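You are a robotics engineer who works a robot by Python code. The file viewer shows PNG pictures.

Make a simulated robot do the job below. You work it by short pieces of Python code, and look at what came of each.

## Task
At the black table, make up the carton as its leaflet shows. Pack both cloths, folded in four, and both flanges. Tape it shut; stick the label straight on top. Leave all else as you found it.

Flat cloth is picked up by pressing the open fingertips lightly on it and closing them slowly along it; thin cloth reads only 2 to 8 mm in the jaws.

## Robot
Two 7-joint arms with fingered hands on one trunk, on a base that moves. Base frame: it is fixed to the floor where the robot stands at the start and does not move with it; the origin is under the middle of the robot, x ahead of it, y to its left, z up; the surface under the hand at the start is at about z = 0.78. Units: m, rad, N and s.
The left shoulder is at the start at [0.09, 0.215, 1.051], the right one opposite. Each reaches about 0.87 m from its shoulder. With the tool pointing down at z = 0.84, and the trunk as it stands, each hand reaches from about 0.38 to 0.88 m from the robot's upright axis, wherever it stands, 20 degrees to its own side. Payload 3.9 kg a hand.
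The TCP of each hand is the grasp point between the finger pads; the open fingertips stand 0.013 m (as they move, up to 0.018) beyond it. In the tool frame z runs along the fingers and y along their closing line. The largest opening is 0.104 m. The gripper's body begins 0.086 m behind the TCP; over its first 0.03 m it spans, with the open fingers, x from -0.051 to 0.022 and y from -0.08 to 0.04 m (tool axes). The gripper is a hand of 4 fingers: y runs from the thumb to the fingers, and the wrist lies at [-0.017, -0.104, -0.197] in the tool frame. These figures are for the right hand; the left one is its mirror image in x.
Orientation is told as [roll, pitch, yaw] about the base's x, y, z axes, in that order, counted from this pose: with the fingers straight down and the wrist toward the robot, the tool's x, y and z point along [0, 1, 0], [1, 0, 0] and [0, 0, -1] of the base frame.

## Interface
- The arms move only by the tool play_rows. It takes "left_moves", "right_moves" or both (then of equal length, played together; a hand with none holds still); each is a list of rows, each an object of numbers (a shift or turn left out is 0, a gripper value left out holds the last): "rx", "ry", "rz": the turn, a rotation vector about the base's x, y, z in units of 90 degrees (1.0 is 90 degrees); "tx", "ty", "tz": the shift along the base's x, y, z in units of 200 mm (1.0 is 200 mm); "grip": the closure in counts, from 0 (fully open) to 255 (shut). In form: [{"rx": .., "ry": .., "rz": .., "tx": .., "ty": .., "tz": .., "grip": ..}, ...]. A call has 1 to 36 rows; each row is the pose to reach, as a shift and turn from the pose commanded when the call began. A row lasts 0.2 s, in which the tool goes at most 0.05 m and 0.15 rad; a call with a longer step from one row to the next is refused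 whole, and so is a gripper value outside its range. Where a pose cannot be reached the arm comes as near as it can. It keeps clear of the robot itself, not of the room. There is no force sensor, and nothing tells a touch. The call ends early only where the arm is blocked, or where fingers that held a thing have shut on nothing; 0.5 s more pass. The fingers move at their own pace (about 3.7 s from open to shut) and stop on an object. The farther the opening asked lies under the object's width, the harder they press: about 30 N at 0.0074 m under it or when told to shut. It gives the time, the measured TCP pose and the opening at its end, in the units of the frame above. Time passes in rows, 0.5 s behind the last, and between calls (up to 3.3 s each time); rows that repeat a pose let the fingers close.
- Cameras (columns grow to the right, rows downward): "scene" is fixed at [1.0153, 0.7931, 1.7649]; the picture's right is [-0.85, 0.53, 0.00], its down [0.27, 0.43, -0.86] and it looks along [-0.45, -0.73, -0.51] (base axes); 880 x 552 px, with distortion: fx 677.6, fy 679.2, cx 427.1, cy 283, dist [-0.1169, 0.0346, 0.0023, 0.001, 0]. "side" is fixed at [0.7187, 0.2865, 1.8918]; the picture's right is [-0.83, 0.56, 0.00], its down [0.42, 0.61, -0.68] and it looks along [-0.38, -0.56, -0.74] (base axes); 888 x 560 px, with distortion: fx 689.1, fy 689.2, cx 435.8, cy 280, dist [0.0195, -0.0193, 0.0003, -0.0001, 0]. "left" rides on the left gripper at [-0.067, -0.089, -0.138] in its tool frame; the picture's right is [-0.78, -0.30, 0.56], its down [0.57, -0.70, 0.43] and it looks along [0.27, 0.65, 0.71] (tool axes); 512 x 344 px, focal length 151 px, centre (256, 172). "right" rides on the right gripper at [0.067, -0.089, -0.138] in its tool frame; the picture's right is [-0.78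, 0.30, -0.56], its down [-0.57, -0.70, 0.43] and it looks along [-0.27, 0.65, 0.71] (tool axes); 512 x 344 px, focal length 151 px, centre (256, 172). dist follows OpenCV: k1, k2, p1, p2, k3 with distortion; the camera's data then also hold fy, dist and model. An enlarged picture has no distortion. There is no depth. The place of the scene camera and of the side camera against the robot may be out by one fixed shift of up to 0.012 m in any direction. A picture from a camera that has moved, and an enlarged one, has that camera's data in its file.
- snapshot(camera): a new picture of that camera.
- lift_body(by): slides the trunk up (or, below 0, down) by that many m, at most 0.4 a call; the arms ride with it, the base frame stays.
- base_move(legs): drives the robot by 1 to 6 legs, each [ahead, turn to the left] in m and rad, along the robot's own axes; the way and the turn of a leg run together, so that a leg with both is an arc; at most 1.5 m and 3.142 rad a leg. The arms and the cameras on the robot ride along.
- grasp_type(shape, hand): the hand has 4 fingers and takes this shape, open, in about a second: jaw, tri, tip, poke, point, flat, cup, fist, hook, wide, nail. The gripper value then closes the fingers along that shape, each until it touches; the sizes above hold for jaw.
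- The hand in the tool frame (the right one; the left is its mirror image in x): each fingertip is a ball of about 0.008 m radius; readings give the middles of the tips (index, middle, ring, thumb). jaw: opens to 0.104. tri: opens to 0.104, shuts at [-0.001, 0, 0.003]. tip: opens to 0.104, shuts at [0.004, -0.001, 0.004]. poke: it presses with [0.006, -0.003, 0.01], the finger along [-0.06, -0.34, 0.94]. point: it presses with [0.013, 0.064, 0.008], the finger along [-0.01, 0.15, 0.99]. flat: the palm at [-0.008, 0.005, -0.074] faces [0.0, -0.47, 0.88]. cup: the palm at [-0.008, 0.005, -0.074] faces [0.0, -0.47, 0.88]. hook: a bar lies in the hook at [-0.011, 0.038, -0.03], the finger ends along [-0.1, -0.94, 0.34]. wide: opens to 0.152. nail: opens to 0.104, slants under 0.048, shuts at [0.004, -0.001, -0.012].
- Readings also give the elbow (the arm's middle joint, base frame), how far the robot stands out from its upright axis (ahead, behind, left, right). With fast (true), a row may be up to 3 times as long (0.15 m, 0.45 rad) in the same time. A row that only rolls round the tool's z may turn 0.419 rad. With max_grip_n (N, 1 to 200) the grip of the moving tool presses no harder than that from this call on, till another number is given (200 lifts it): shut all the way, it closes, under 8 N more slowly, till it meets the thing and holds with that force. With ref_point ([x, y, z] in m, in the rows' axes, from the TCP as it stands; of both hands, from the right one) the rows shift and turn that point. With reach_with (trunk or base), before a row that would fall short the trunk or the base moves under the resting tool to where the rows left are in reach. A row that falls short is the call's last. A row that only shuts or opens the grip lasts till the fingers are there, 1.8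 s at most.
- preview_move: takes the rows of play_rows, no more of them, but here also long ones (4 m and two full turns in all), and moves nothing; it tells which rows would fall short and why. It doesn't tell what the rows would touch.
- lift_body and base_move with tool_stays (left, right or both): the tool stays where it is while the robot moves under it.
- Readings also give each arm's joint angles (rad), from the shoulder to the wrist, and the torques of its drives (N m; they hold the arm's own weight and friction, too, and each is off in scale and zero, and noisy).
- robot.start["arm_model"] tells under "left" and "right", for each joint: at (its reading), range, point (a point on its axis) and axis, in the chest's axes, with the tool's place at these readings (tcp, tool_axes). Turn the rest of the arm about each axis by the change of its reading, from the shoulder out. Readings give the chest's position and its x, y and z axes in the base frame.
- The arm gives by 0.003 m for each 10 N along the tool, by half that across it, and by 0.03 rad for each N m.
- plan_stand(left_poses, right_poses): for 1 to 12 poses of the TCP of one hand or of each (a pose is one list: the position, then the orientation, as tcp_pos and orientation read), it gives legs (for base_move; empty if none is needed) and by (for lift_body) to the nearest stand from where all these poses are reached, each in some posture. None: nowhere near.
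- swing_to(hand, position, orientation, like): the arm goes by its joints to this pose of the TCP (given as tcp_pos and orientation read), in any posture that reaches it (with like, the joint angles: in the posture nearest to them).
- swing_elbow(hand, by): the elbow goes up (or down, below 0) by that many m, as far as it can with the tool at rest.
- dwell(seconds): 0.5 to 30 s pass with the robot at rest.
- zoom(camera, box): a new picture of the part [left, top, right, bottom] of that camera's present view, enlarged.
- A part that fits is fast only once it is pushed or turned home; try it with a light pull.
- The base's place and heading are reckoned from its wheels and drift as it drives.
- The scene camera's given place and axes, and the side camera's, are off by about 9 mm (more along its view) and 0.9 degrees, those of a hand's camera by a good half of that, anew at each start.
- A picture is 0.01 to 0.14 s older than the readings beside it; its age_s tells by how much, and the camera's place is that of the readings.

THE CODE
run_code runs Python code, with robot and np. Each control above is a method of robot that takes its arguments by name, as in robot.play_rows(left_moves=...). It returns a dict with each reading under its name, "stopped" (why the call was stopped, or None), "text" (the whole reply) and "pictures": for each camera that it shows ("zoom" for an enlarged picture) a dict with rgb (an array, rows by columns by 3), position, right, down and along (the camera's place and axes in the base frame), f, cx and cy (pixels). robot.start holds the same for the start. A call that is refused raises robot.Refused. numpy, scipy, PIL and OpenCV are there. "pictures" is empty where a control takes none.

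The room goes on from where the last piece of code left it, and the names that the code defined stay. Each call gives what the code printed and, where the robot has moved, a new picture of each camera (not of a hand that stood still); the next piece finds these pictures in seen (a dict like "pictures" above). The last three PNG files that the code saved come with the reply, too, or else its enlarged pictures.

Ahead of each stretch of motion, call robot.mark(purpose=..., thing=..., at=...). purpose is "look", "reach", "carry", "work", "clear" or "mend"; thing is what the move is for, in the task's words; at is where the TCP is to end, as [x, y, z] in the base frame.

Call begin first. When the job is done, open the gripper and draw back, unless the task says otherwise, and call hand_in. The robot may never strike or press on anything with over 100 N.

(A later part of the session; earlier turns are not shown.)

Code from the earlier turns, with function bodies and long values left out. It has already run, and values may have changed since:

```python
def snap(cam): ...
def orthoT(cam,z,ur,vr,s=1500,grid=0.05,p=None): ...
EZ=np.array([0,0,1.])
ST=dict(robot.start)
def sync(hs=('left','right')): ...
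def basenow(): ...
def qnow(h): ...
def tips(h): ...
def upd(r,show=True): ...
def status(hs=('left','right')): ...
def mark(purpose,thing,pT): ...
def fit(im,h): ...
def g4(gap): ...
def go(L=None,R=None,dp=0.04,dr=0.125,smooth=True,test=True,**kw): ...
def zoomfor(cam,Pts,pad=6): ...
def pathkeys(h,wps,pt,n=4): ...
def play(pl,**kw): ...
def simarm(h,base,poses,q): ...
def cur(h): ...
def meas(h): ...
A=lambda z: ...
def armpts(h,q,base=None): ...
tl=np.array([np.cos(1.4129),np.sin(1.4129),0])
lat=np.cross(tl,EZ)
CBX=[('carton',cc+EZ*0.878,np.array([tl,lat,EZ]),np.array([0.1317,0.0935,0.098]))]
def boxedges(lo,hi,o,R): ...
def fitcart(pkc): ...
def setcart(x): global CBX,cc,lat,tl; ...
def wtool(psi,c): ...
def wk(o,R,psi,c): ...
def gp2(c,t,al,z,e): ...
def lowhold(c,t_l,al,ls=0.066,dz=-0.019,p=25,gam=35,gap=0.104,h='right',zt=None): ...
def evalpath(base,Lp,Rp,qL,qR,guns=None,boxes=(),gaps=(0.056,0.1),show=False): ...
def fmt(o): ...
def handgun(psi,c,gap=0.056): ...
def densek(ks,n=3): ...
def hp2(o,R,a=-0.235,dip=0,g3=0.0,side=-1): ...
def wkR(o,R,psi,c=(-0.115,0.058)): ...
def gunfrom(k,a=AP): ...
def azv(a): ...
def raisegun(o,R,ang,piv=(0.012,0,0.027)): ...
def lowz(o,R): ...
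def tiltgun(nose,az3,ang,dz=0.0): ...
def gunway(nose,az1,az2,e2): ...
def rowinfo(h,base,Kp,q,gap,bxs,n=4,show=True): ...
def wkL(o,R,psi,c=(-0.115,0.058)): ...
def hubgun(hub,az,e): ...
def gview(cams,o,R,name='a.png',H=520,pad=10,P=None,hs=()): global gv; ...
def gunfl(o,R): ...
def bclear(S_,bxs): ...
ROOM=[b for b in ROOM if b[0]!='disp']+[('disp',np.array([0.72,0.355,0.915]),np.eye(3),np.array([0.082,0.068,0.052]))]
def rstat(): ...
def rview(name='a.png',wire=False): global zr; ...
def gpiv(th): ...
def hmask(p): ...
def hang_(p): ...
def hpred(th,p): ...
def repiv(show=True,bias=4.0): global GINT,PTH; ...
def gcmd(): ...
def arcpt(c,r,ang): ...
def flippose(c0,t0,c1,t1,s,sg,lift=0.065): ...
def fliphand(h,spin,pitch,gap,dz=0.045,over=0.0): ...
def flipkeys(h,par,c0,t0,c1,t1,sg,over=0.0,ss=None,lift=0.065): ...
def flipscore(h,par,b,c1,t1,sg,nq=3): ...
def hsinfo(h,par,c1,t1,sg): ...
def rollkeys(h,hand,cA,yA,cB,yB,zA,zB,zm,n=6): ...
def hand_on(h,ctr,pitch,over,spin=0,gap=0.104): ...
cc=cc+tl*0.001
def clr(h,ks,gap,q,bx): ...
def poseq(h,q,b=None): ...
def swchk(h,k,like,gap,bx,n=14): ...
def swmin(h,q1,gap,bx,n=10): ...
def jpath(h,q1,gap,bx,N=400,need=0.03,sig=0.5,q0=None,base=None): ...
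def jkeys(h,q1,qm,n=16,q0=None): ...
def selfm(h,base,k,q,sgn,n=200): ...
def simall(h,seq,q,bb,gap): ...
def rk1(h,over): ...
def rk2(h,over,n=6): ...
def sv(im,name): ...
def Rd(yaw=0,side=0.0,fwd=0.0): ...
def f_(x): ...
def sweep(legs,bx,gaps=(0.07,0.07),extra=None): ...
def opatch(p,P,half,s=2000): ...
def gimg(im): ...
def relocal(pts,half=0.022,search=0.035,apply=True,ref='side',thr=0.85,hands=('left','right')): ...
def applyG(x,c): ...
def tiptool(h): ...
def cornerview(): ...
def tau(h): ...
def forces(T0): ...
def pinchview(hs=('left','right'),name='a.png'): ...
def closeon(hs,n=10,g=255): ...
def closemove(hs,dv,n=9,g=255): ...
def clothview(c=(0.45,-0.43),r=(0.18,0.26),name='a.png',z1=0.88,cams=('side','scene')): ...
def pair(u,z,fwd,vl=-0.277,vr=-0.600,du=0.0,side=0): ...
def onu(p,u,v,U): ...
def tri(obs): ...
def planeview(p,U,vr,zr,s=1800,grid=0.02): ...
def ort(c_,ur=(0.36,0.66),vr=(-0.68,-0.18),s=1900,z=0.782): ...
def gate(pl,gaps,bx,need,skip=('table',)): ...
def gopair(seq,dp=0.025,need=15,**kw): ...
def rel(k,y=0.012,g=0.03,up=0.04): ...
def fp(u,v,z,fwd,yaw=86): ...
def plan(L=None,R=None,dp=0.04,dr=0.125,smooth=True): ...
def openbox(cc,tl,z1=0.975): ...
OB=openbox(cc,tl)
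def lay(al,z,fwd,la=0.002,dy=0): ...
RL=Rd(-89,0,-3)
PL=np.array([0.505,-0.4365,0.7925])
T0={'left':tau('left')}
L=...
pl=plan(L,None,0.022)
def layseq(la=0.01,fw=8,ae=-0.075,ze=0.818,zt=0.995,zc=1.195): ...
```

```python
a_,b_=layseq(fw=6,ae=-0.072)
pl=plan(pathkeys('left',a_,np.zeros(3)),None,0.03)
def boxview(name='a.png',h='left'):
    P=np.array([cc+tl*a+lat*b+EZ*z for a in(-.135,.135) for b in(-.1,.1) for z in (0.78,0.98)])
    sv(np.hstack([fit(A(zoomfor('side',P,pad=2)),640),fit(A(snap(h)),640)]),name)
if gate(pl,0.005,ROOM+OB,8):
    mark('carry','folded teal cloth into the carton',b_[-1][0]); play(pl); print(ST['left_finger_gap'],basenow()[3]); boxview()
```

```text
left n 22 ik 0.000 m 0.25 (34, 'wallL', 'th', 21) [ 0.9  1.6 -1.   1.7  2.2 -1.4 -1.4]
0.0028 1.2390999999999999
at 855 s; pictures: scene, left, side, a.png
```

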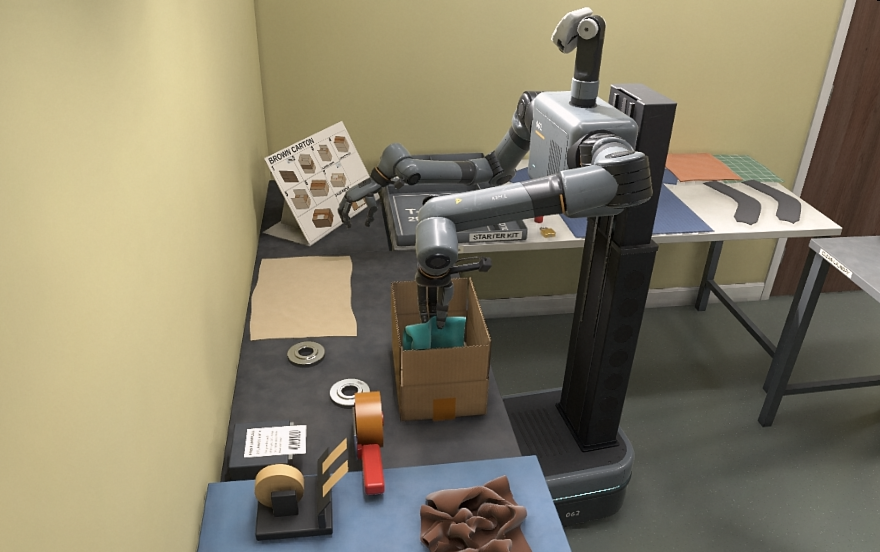

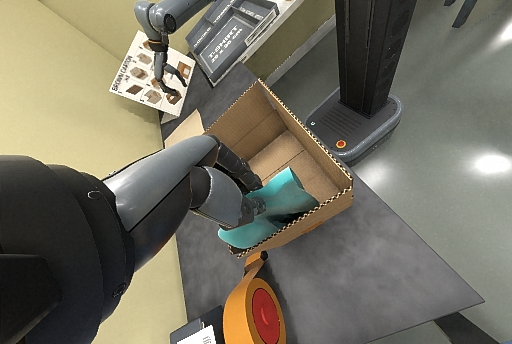

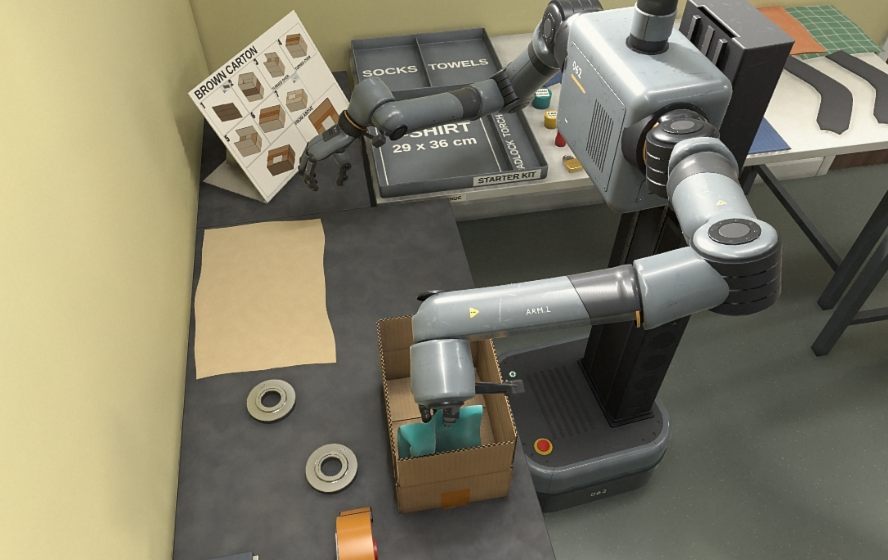

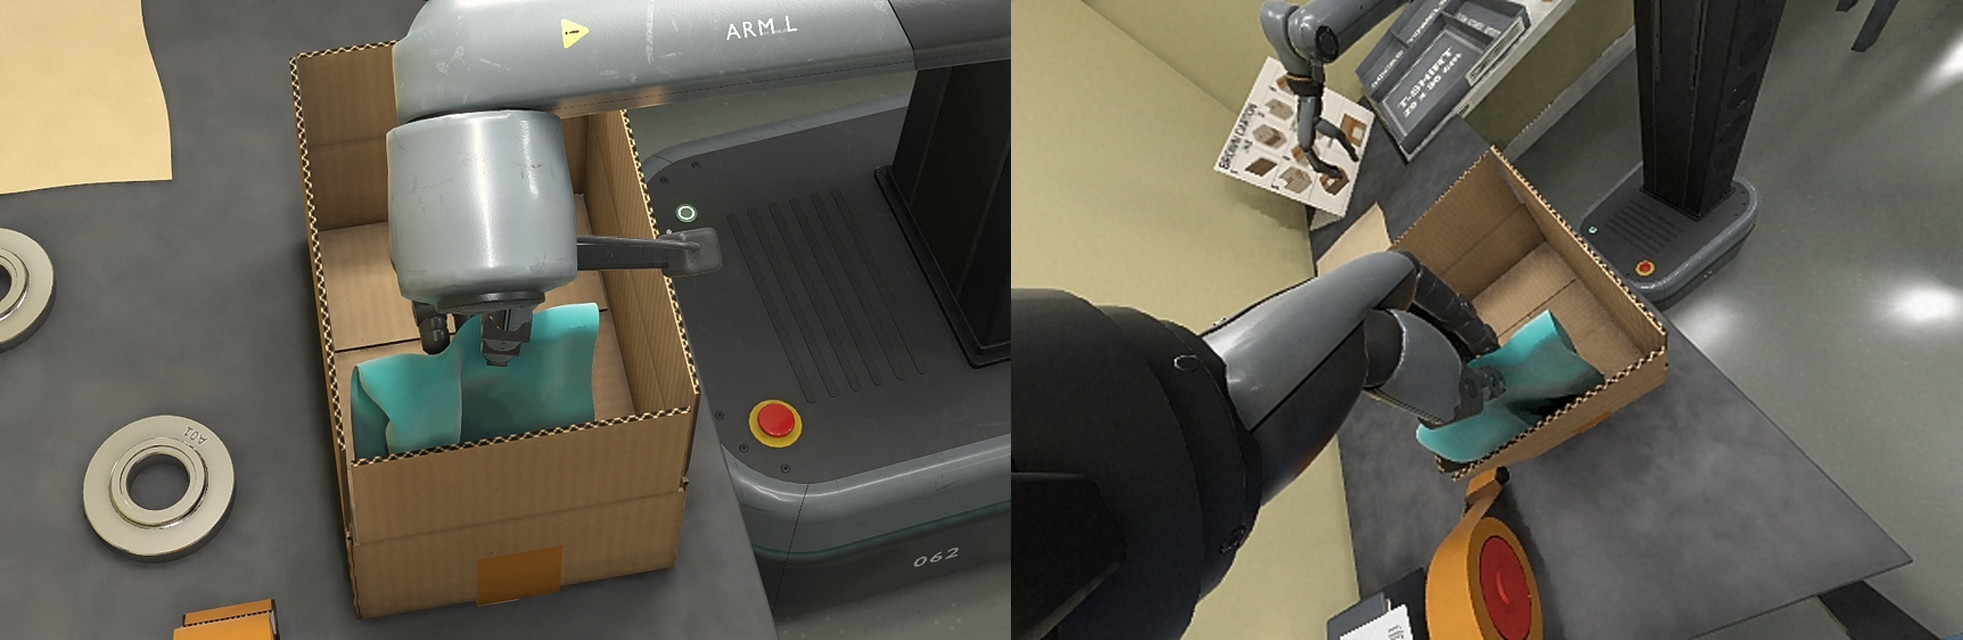

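```python
pl=plan(pathkeys('left',b_,np.zeros(3)),None,0.016)
if gate(pl,0.005,ROOM+OB,4):
    play(pl); status(); boxview()
```

```text
left n 17 ik 0.000 m 0.56 (7, 'wallR', 'f1', 16) [ 0.8  1.2 -1.2  1.7  2.2 -1.  -1.5]
t 858.7 base [-0.025 -0.403  0.08   1.24 ]
left tcp [ 0.4321 -0.1265  0.8186] err [0.3 0.2 0.8] mm [-0.1  0.1 -0.2] gap 0.0028 q [ 1.13  1.24 -1.63  1.6   2.49 -0.85 -1.7 ] tau [14.39, 7.1, 6.75, 2.77, -0.12, 0.32, -0.16]
right tcp [ 0.5703 -0.66    0.8989] err [ 0.2  0.  -1.1] mm [-0.6  0.1  0.2] gap 0.0388 q [ 0.06  0.64 -0.22  1.96  0.32 -1.17  0.49] tau [10.77, 5.79, 6.79, 6.27, -1.02, 0.73, 0.04]
at 859 s; pictures: scene, left, side, a.png
```

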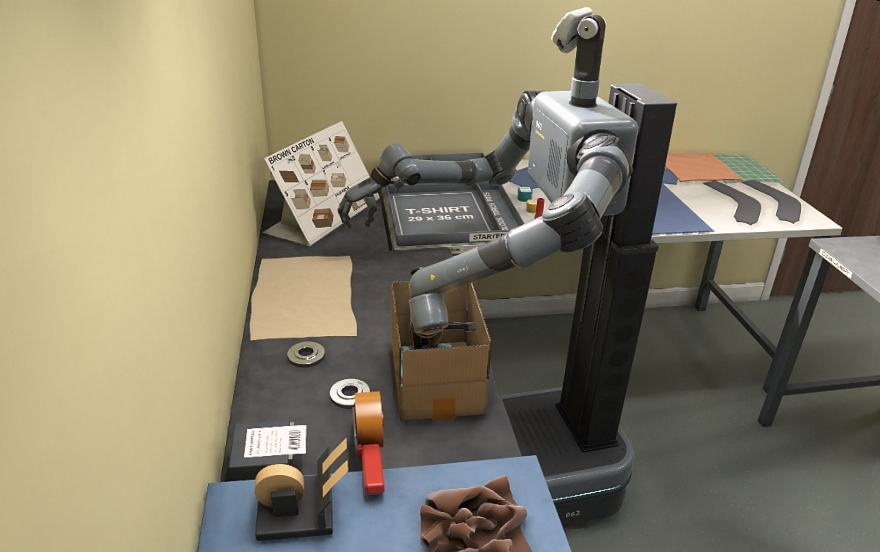

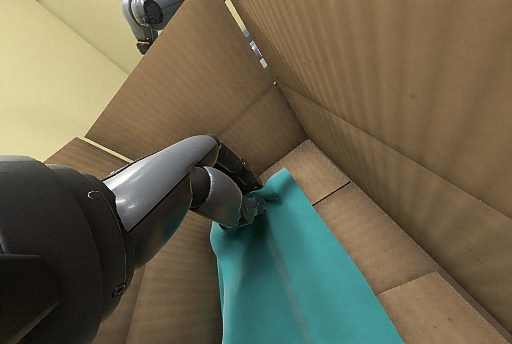

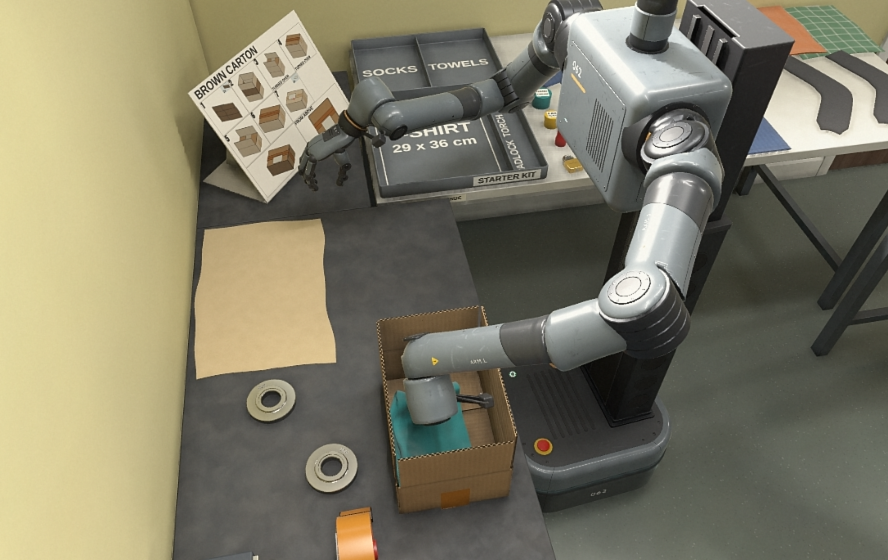

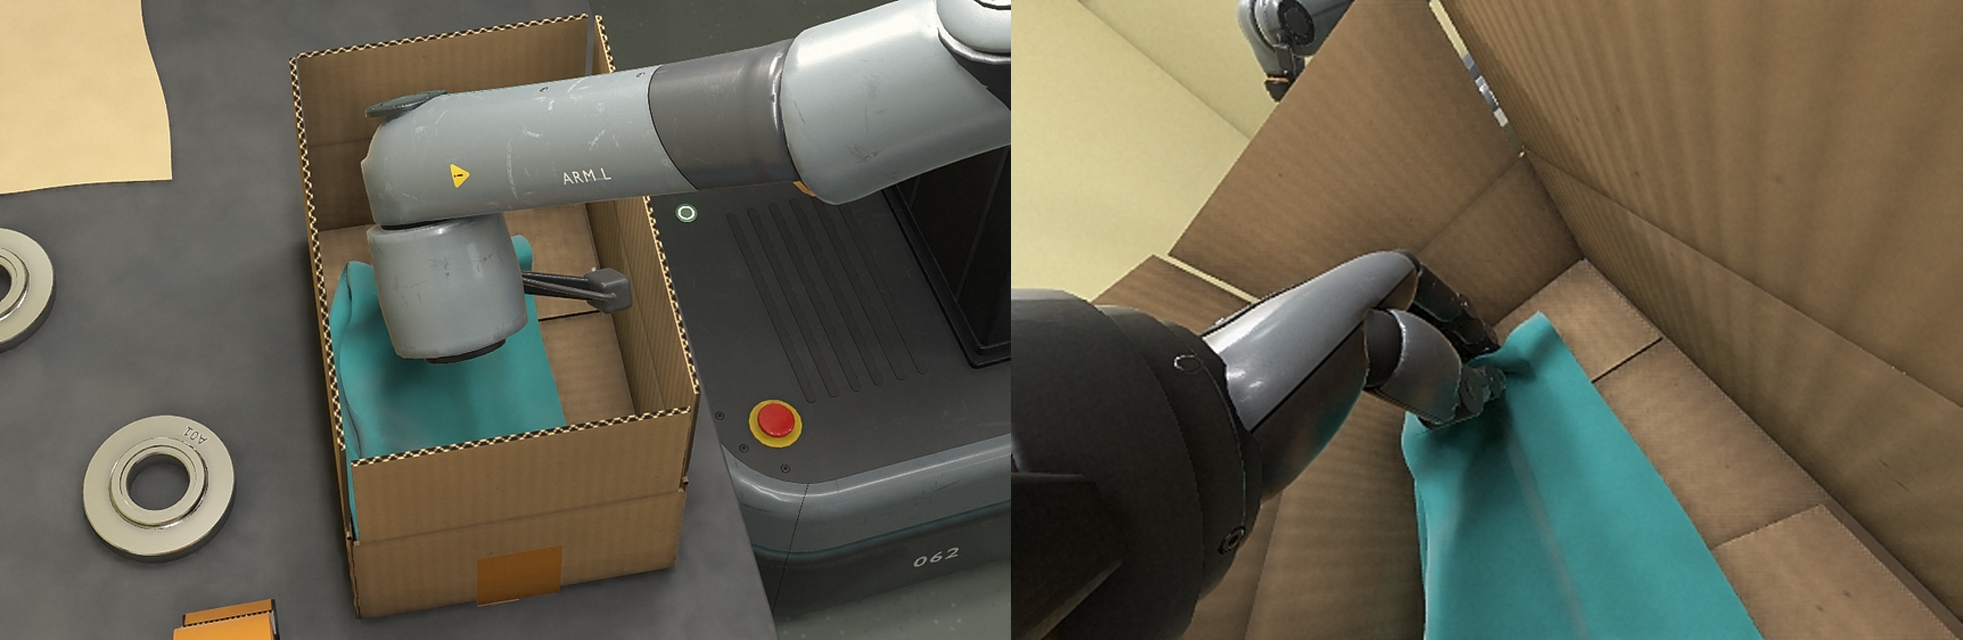

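```python
g_=g4(0.024)
L=[lay(-0.070,0.818,6,0.01)+(235,),lay(-0.066,0.818,6,0.01)+(215,),lay(-0.062,0.818,6,0.01)+(g_,),lay(-0.062,0.819,6,0.01)+(g_,),lay(-0.060,0.835,6,0.01)+(g_,),lay(-0.056,0.87,5,0.01)+(g_,)]
pl={'left':L+plan([L[-1]],None)['left'][-1:]*0}
L2=[lay(-0.05,0.91,4,0.01),lay(-0.045,0.95,4,0.01),lay(-0.045,0.99,5,0.012),lay(-0.05,1.03,6,0.02)]
pl={'left':L+[k+(g_,) for k in L2]}
if gate(pl,0.024,ROOM+OB,-2):
    mark('clear','teal cloth',L2[-1][0]); play(pl); boxview()
```

```text
left n 10 ik 0.000 m 0.42 (5, 'wallR', 'f1', 0) [ 1.1  1.6 -1.1  1.8  2.4 -1.2 -1.3]
at 861 s; pictures: scene, left, side, a.png
```

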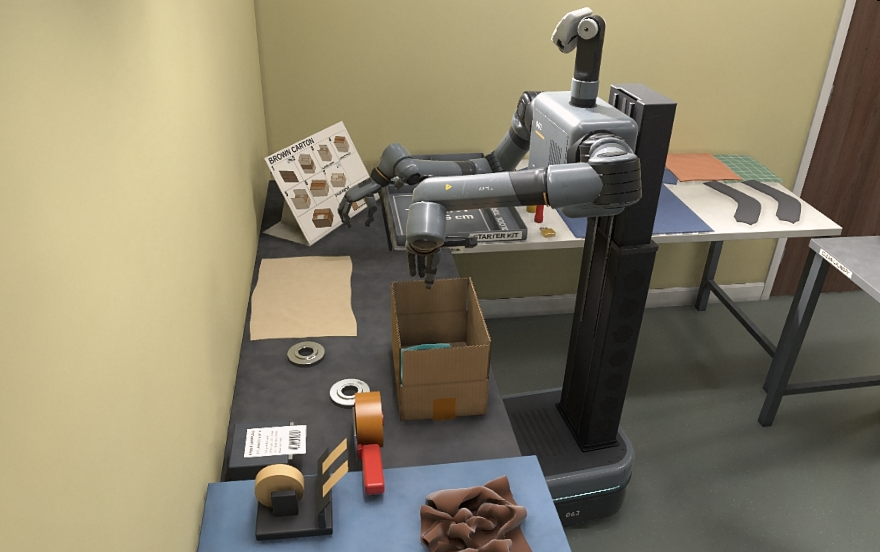

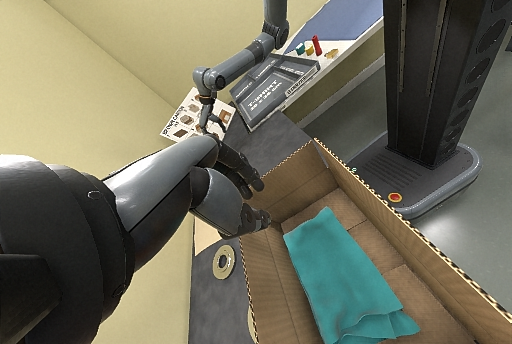

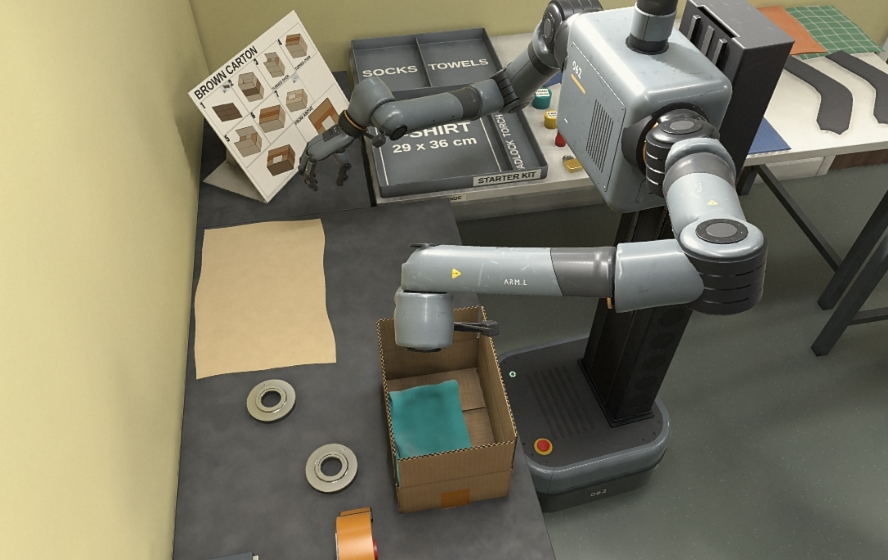

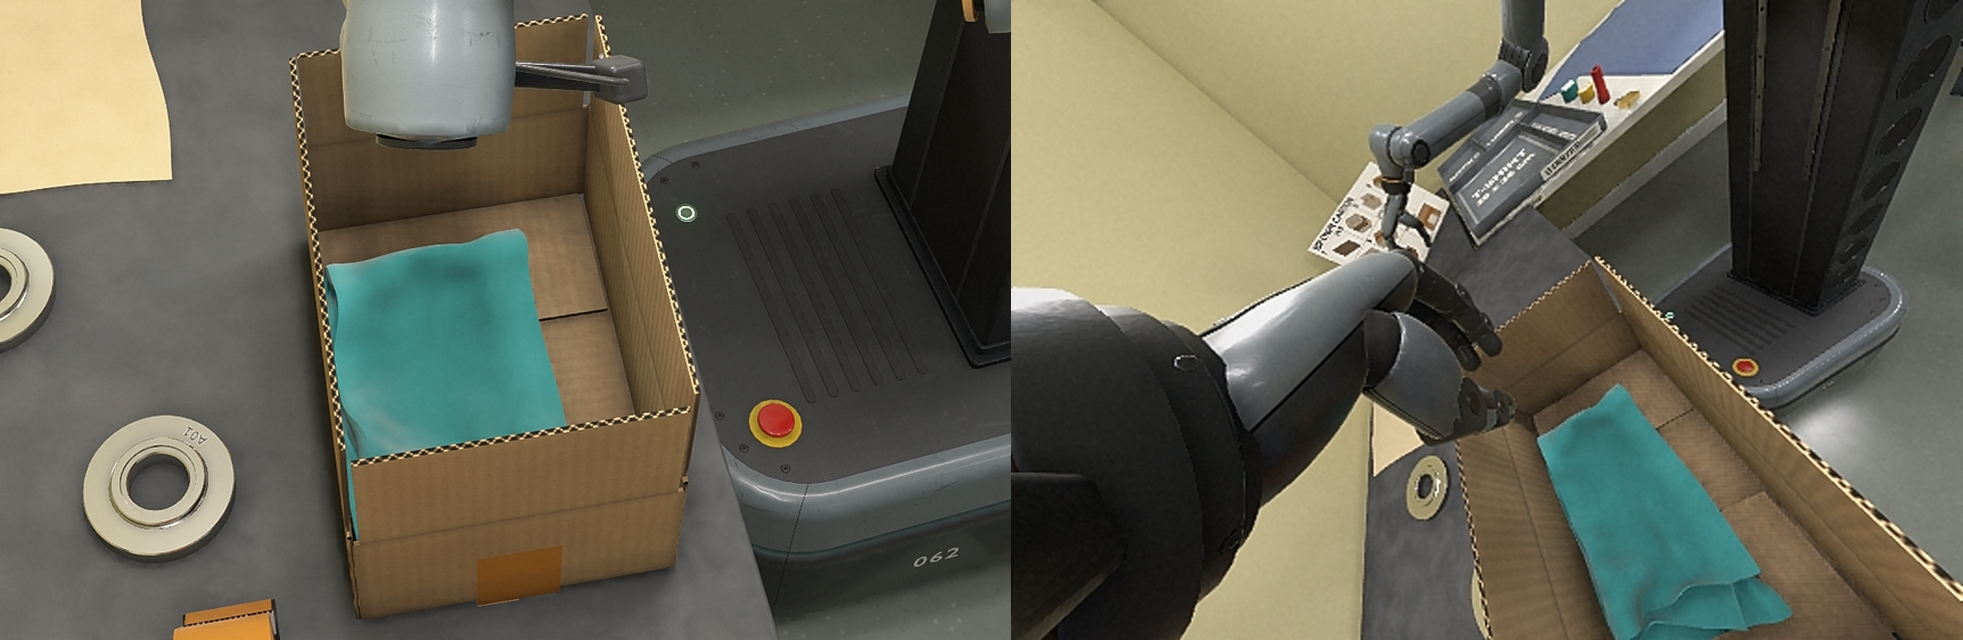

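```python
sv(orthoT('left',0.795,(0.32,0.53),(-0.2,0.09),3000,0.02,p=snap('left')),'b.png')
gS=0.046; RL=Rd(6,0,4); RR=Rd(0,0,4)
PL=np.array([0.5925,-0.297,0.7910])+azv(6)*(gS/2+0.0085); PR_=np.array([0.5895,-0.638,0.7910])+azv(0)*(gS/2+0.0085)
L=pathkeys('left',[(np.array([0.50,-0.18,1.05]),Rd(-60,0,10),g4(gS)),(np.array([0.60,-0.28,0.97]),Rd(-15,0,8)),(PL+EZ*0.035,RL)],np.zeros(3))
Rk=pathkeys('right',[(np.array([0.58,-0.655,0.89]),Rd(2,0,5),g4(gS)),(np.array([0.605,-0.645,0.865]),Rd(0,0,5)),(PR_+EZ*0.035,RR)],np.zeros(3))
pl=plan(L,Rk); clr('left',pl['left']+[(PL,RL)],0.046,qnow('left'),CBX)
if gate(pl,0.046,ROOM+CBX,15):
    mark('reach','beige cloth',PR_); play(pl); status()
    sv(np.hstack([ort('left',(0.54,0.70),(-0.42,-0.20),3500),ort('right',(0.54,0.70),(-0.72,-0.50),3500)]),'a.png')
    clr('left',[cur('left'),(PL,RL)],0.046,qnow('left'),CBX)
```

```text
left ik 0.000 m 0.33 [(-3, 'carton', 'arm', 16)] [ 1.4  1.6 -1.5  1.9  2.5 -1.1 -1.4] [ 1.   0.6 -1.5  1.4  0.3 -0.9  1.6]
left n 16 ik 0.000 m 0.33 (21, 'carton', 'arm', 15) [ 1.   0.6 -1.5  1.5  0.4 -1.   1.6]
right n 16 ik 0.000 m 0.54 (85, 'leaf', 'f2', 15) [ 0.2  0.6 -0.4  1.6  0.2 -1.   0.6]
t 865.1 base [-0.025 -0.403  0.08   1.239]
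left tcp [ 0.6242 -0.2939  0.826 ] err [ 0.5 -0.3  0.2] mm [-0.3 -0.1 -0.3] gap 0.0441 q [ 1.2   0.65 -1.74  1.47  0.47 -0.88  1.73] tau [17.15, 3.78, 7.41, 3.2, -1.34, 0.19, -0.22]
right tcp [ 0.621  -0.6375  0.8252] err [ 0.   0.5 -0.8] mm [-0.4 -0.   0.1] gap 0.0451 q [ 0.22  0.52 -0.34  1.61  0.2  -1.01  0.56] tau [12.39, 5.1, 6.21, 6.99, -1.12, 0.71, 0.07]
left ik 0.000 m 0.85 [(5, 'carton', 'arm', 1)] [ 1.2  0.7 -1.7  1.5  0.5 -0.9  1.7] [ 1.1  0.6 -1.7  1.4  0.4 -0.8  1.7]
at 865 s; pictures: scene, right, left, side, b.png, a.png
```

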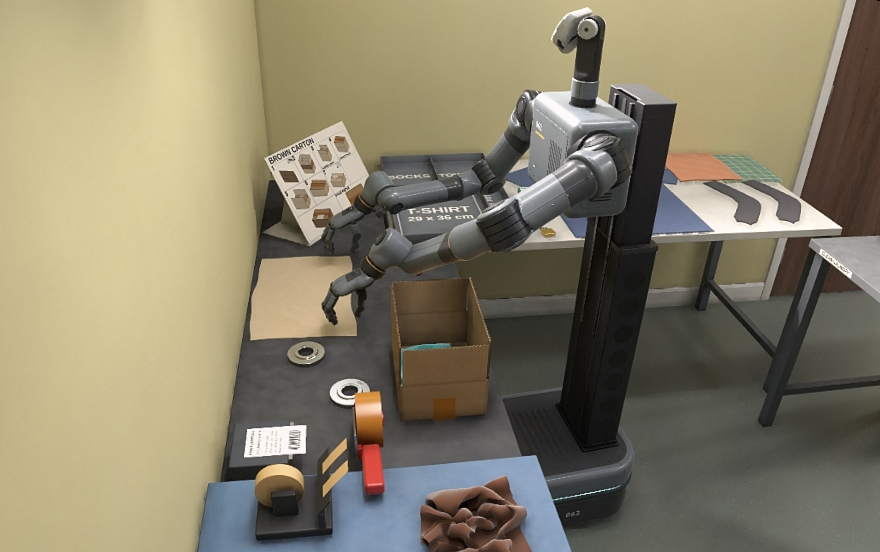

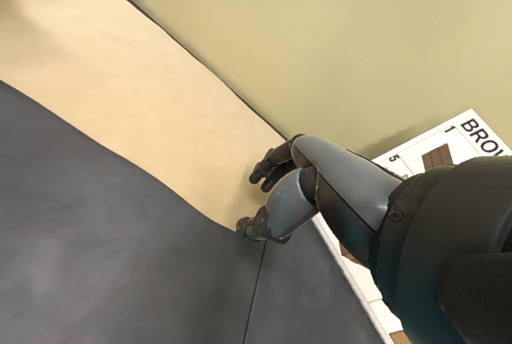

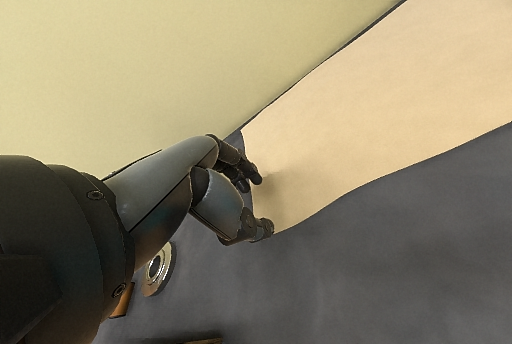

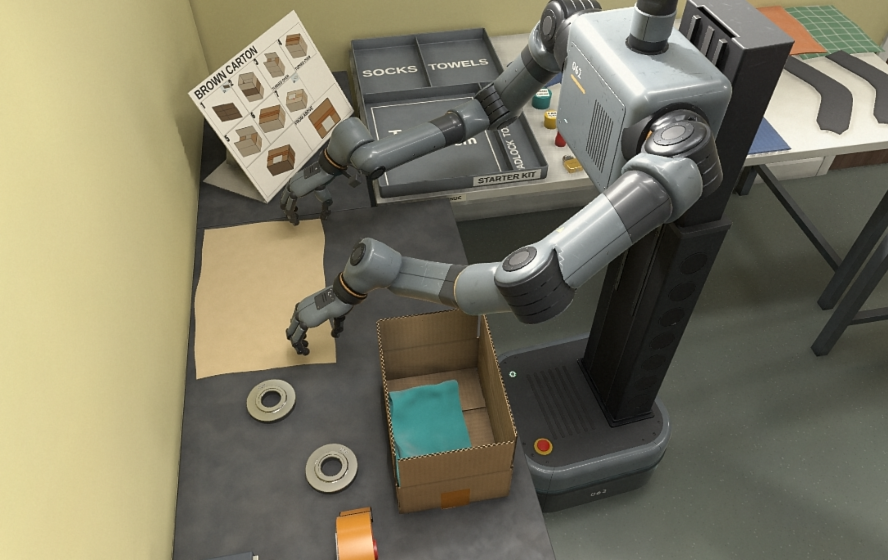

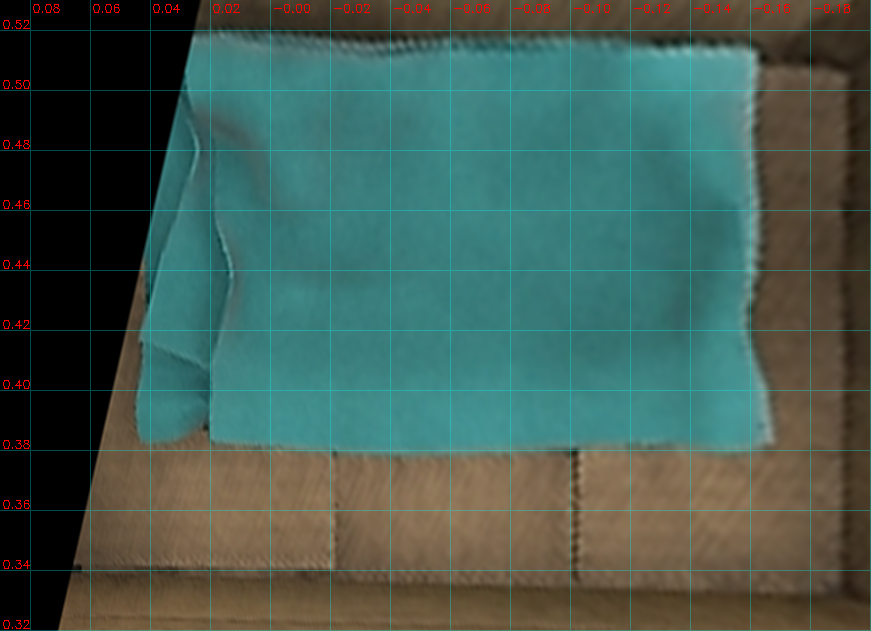

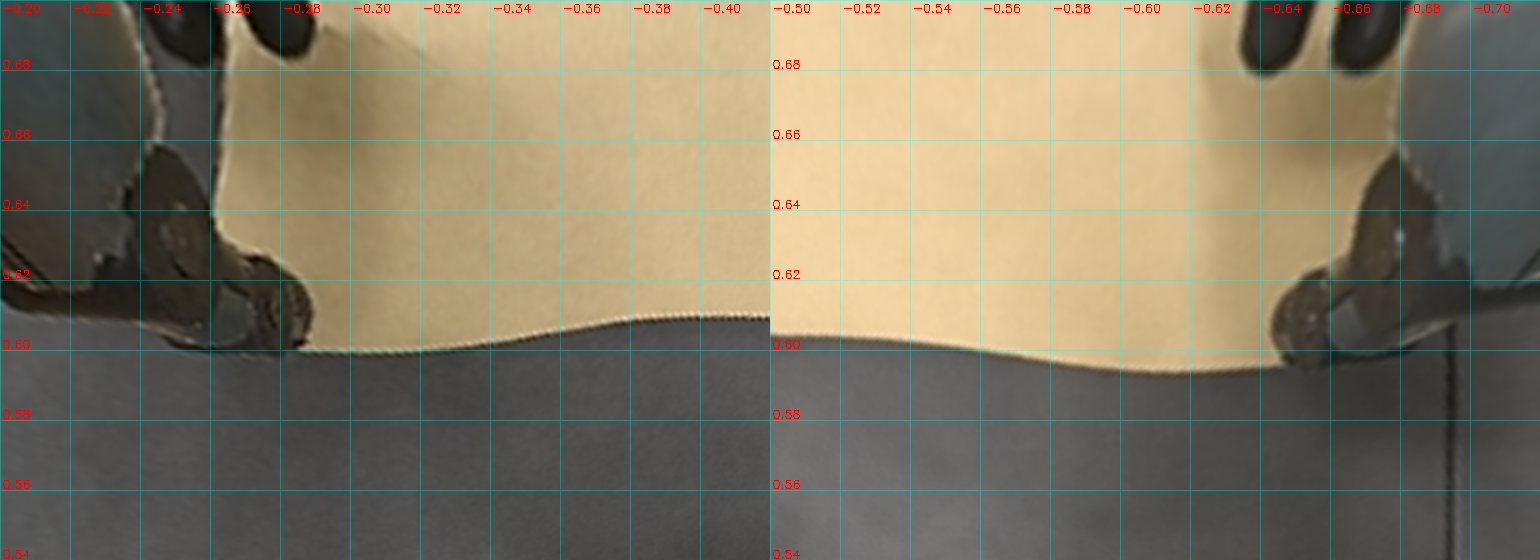

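```python
e0=armpts('left',qnow('left'))[3]; print(np.round(e0,3))
RL=Rd(16,-2,4); yl=azv(16); PL=np.array([0.5935,-0.306,0.7910])+yl*(gS/2+0.0085)
upd(robot.swing_elbow(hand='left',by=0.09)); sync(['left']); print(np.round(qnow('left'),2))
pl=plan([(PL+EZ*0.014,RL),(PL,RL)],[(PR_+EZ*0.014,RR),(PR_,RR)],0.012)
T0={h:tau(h) for h in ('left','right')}
if gate(pl,0.046,ROOM+CBX,15):
    play(pl); forces(T0); print(np.round(tips('left'),4),np.round(tips('right'),4)); pinchview()
```

```text
[ 0.298 -0.056  1.171]
[ 1.6   0.52 -2.31  1.48  0.57 -0.64  2.2 ]
left n 3 ik 0.000 m 0.36 (40, 'carton', 'arm', 2) [ 1.4  0.5 -2.1  1.3  0.6 -0.9  2.1]
right n 3 ik 0.000 m 0.89 (75, 'leaf', 'f2', 2) [ 0.2  0.5 -0.4  1.5  0.2 -0.9  0.6]
left F [ 0.1 -1.1 -5.6] err [-0.7 -0.4  4.8] z 0.7959 gap 0.0444
right F [ 0.4  1.2 -7.1] err [0.  0.7 4.6] z 0.7956 gap 0.0451
[[ 0.656  -0.2992  0.7936]
 [ 0.6501 -0.2784  0.7953]
 [ 0.6432 -0.259   0.7982]
 [ 0.5934 -0.3052  0.7917]] [[ 0.6504 -0.6267  0.7935]
 [ 0.6523 -0.6475  0.7943]
 [ 0.6524 -0.6698  0.7984]
 [ 0.5904 -0.6374  0.79  ]]
at 868 s; pictures: scene, right, left, side, a.png
```

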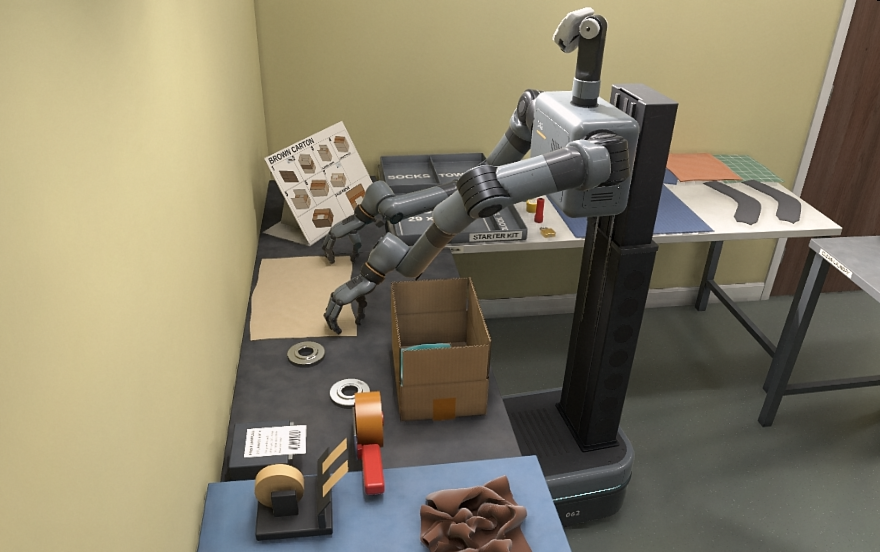

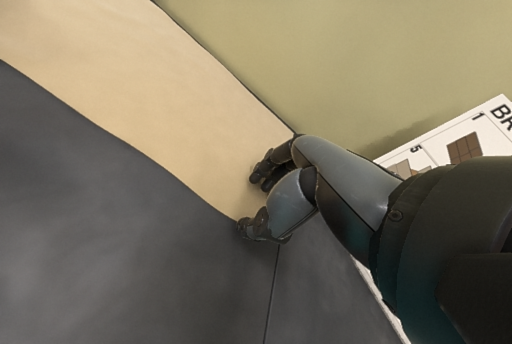

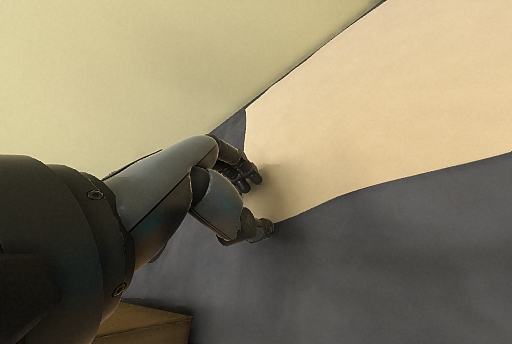

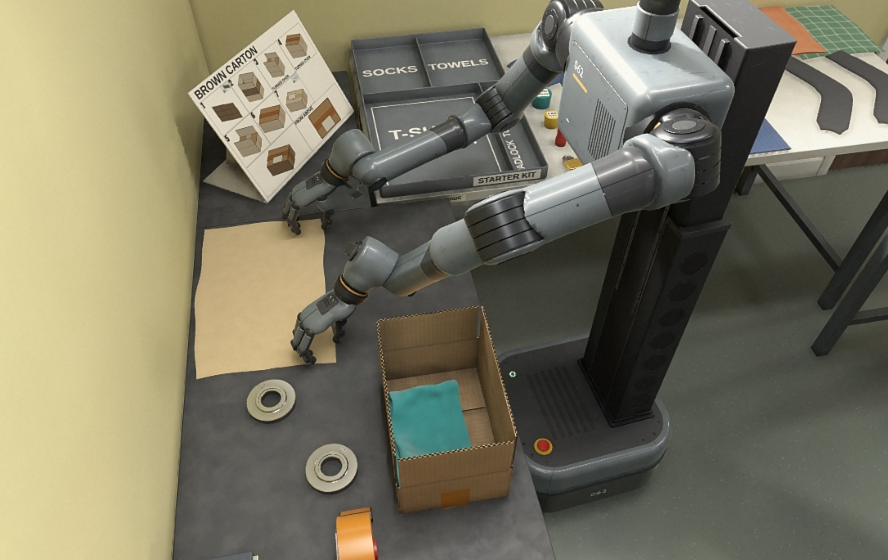

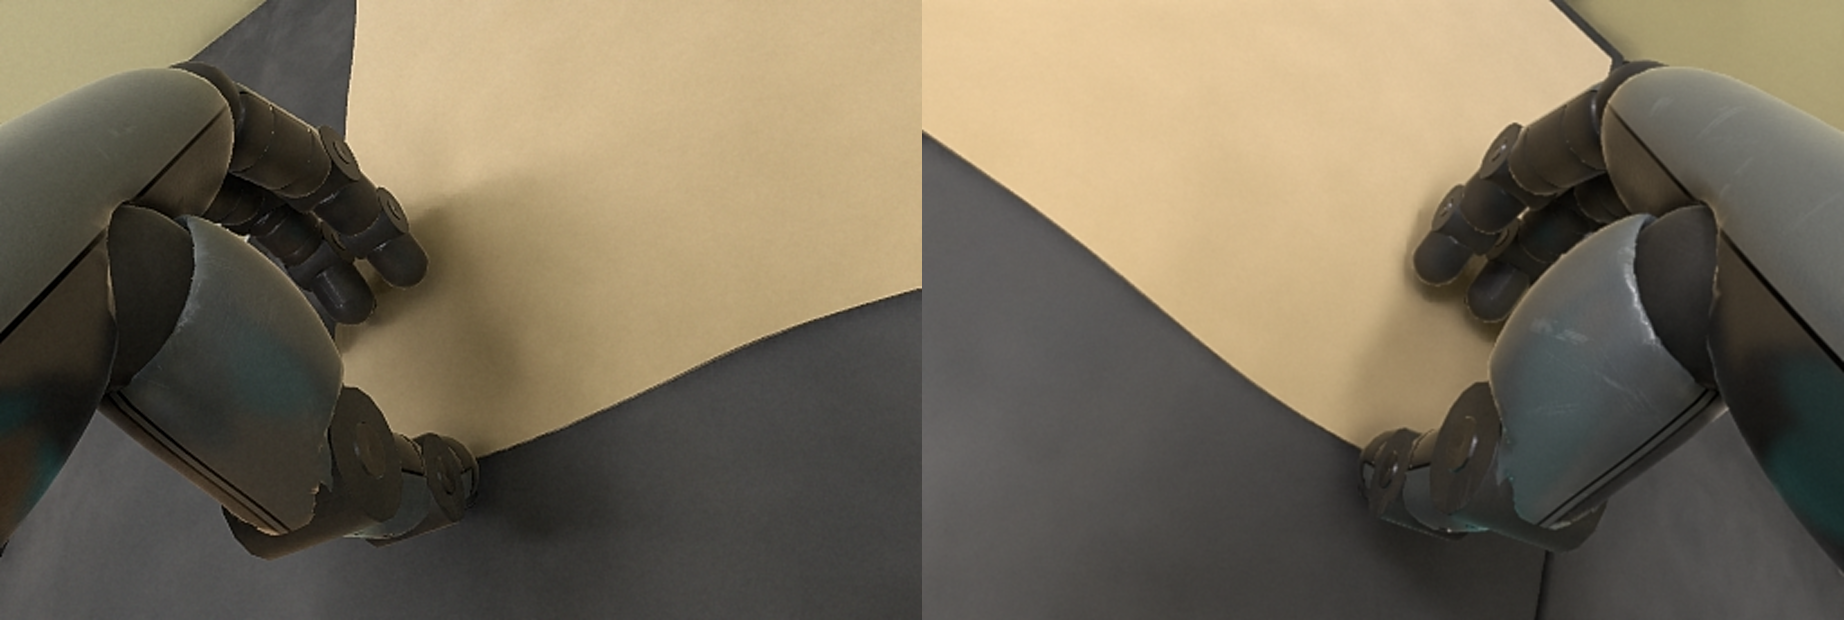

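```python
RL=Rd(16,-1,2.4); RR=Rd(0,0,1.8); PL[2]=0.7915; PR_[2]=0.7912
go([(PL,RL)],[(PR_,RR)]); forces(T0); print(np.round(tips('left')[:,2],4),np.round(tips('right')[:,2],4))
mark('work','pinch the beige cloth',PR_)
closemove(['left','right'],{'left':yl*0.001,'right':[0.001,0,0]},n=12); forces(T0); print(np.round(tips('left'),4),np.round(tips('right'),4)); pinchview()
```

```text
left F [-1.4 -1.9 -2. ] err [-0.3  1.1  4.1] z 0.7955 gap 0.0455
right F [ 1.3  0.3 -6.8] err [0.2 0.9 3.3] z 0.7945 gap 0.0451
[0.7924 0.7937 0.7963 0.7905] [0.7913 0.7921 0.7962 0.7901]
left F [ 0.4 -0.2 -3.5] err [-0.4 -0.8  3. ] z 0.7938 gap 0.0049
right F [-1.6 -1.1 -3.8] err [0.7 0.9 1.6] z 0.7928 gap 0.0053
[[ 0.6347 -0.3029  0.7918]
 [ 0.6306 -0.2841  0.7915]
 [ 0.6213 -0.2671  0.7935]
 [ 0.6221 -0.2964  0.7945]] [[ 0.6307 -0.6299  0.7902]
 [ 0.6336 -0.6479  0.7905]
 [ 0.6293 -0.6682  0.792 ]
 [ 0.6231 -0.6396  0.7954]]
at 874 s; pictures: scene, right, left, side, a.png
```

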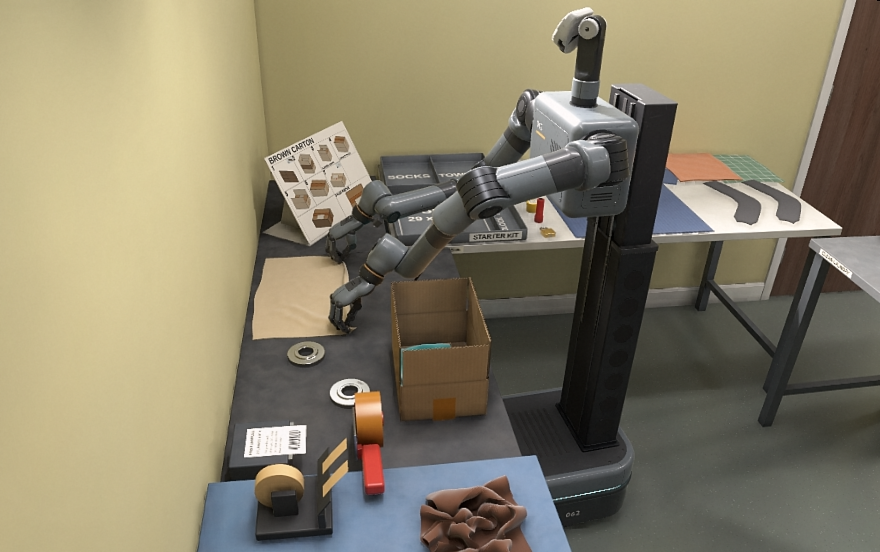

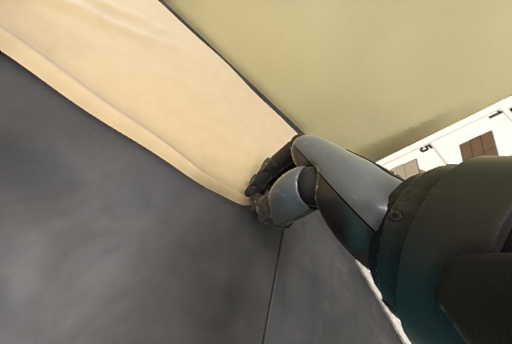

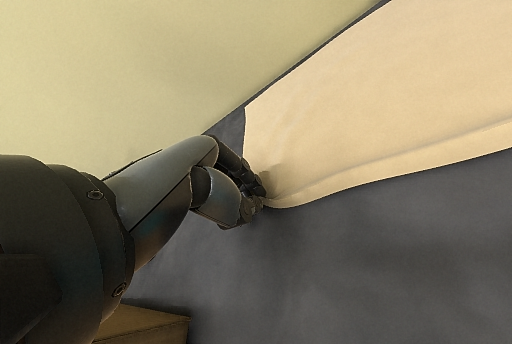

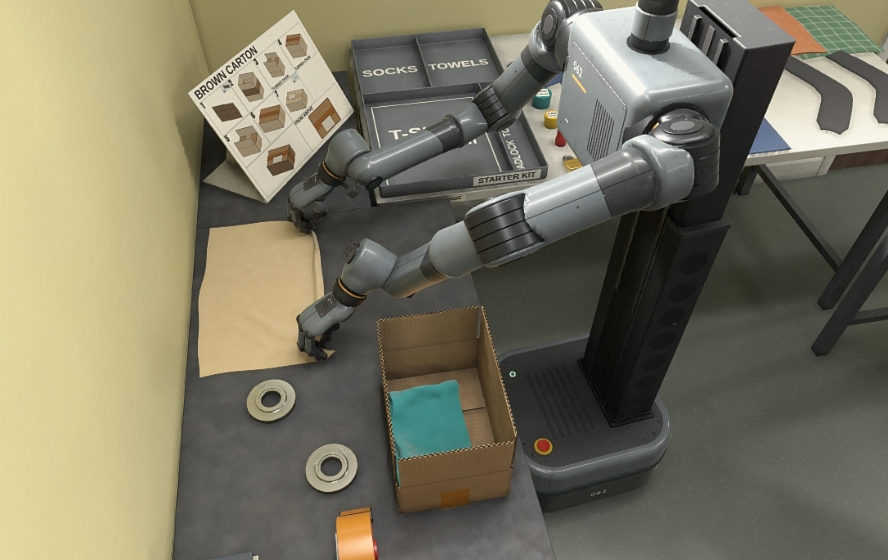

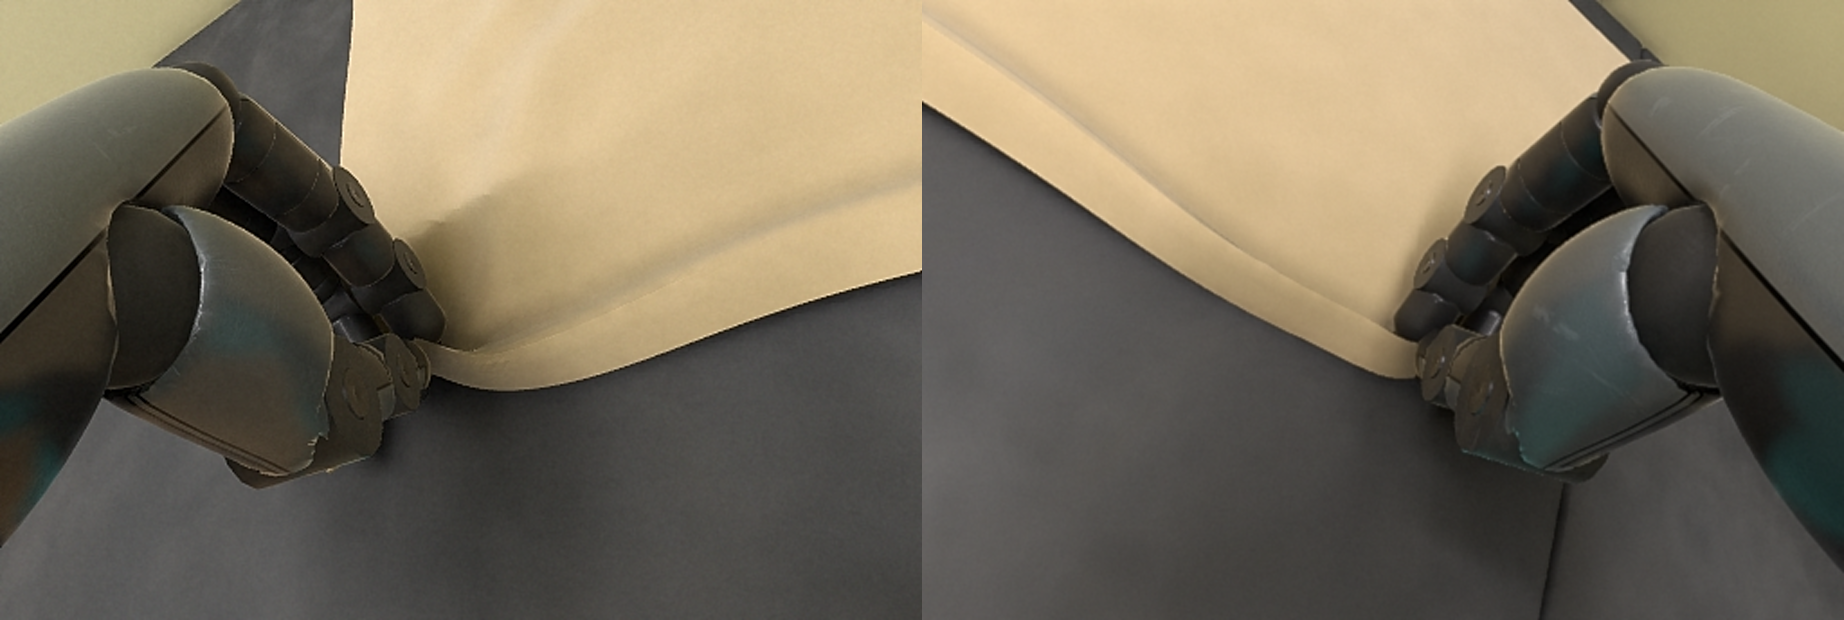

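```python
VL,VR=-0.300,-0.633
def pair2(u,z,fwd,side=0,yaw=8,du=0.0): return (np.array([u,VL,z]),Rd(yaw,side,fwd)),(np.array([u+du,VR,z]),Rd(0,0,fwd))
mark('work','fold the beige cloth',np.array([0.60,VR,0.905]))
ok=gopair([pair2(0.618,0.815,3,-2,15),pair2(0.585,0.90,4,-2,12),pair2(0.515,1.0,4),pair2(0.445,1.055,0)],0.024)
if ok:
    pL,pR=snap('left'),snap('right'); clothview((0.45,-0.46),(0.12,0.25),z1=1.06)
```

```text
left n 15 ik 0.000 m 0.05 (49, 'carton', 'arm', 0) [ 1.5  1.2 -1.5  2.5  0.9 -1.4  1.8]
right n 15 ik 0.008 m 0.05 (85, 'white', 'arm', 14) [ 0.2  0.2 -0.   2.5  0.1 -2.   0.3]
NOT PLAYED
at 874 s; pictures: none, as the robot has not moved
```

```python
ok=gopair([pair2(0.618,0.815,3,-2,15),pair2(0.585,0.90,4,-2,12),pair2(0.525,1.0,4),pair2(0.462,1.05,0)],0.024)
if ok:
    pL,pR=snap('left'),snap('right'); sv(np.hstack([planeview(p_,0.465,(-0.70,-0.22),(0.76,1.08)) for p_ in (pL,pR)]),'a.png')
```

```text
left n 15 ik 0.000 m 0.11 (49, 'carton', 'arm', 0) [ 1.5  1.1 -1.5  2.4  0.9 -1.4  1.8]
right n 15 ik 0.000 m 0.05 (90, 'leaf', 'f2', 0) [ 0.1  0.5 -0.1  2.5  0.4 -1.9  0.5]
gaps 0.0046 0.0014 trunk 1.240
at 878 s; pictures: scene, right, left, side, a.png
```

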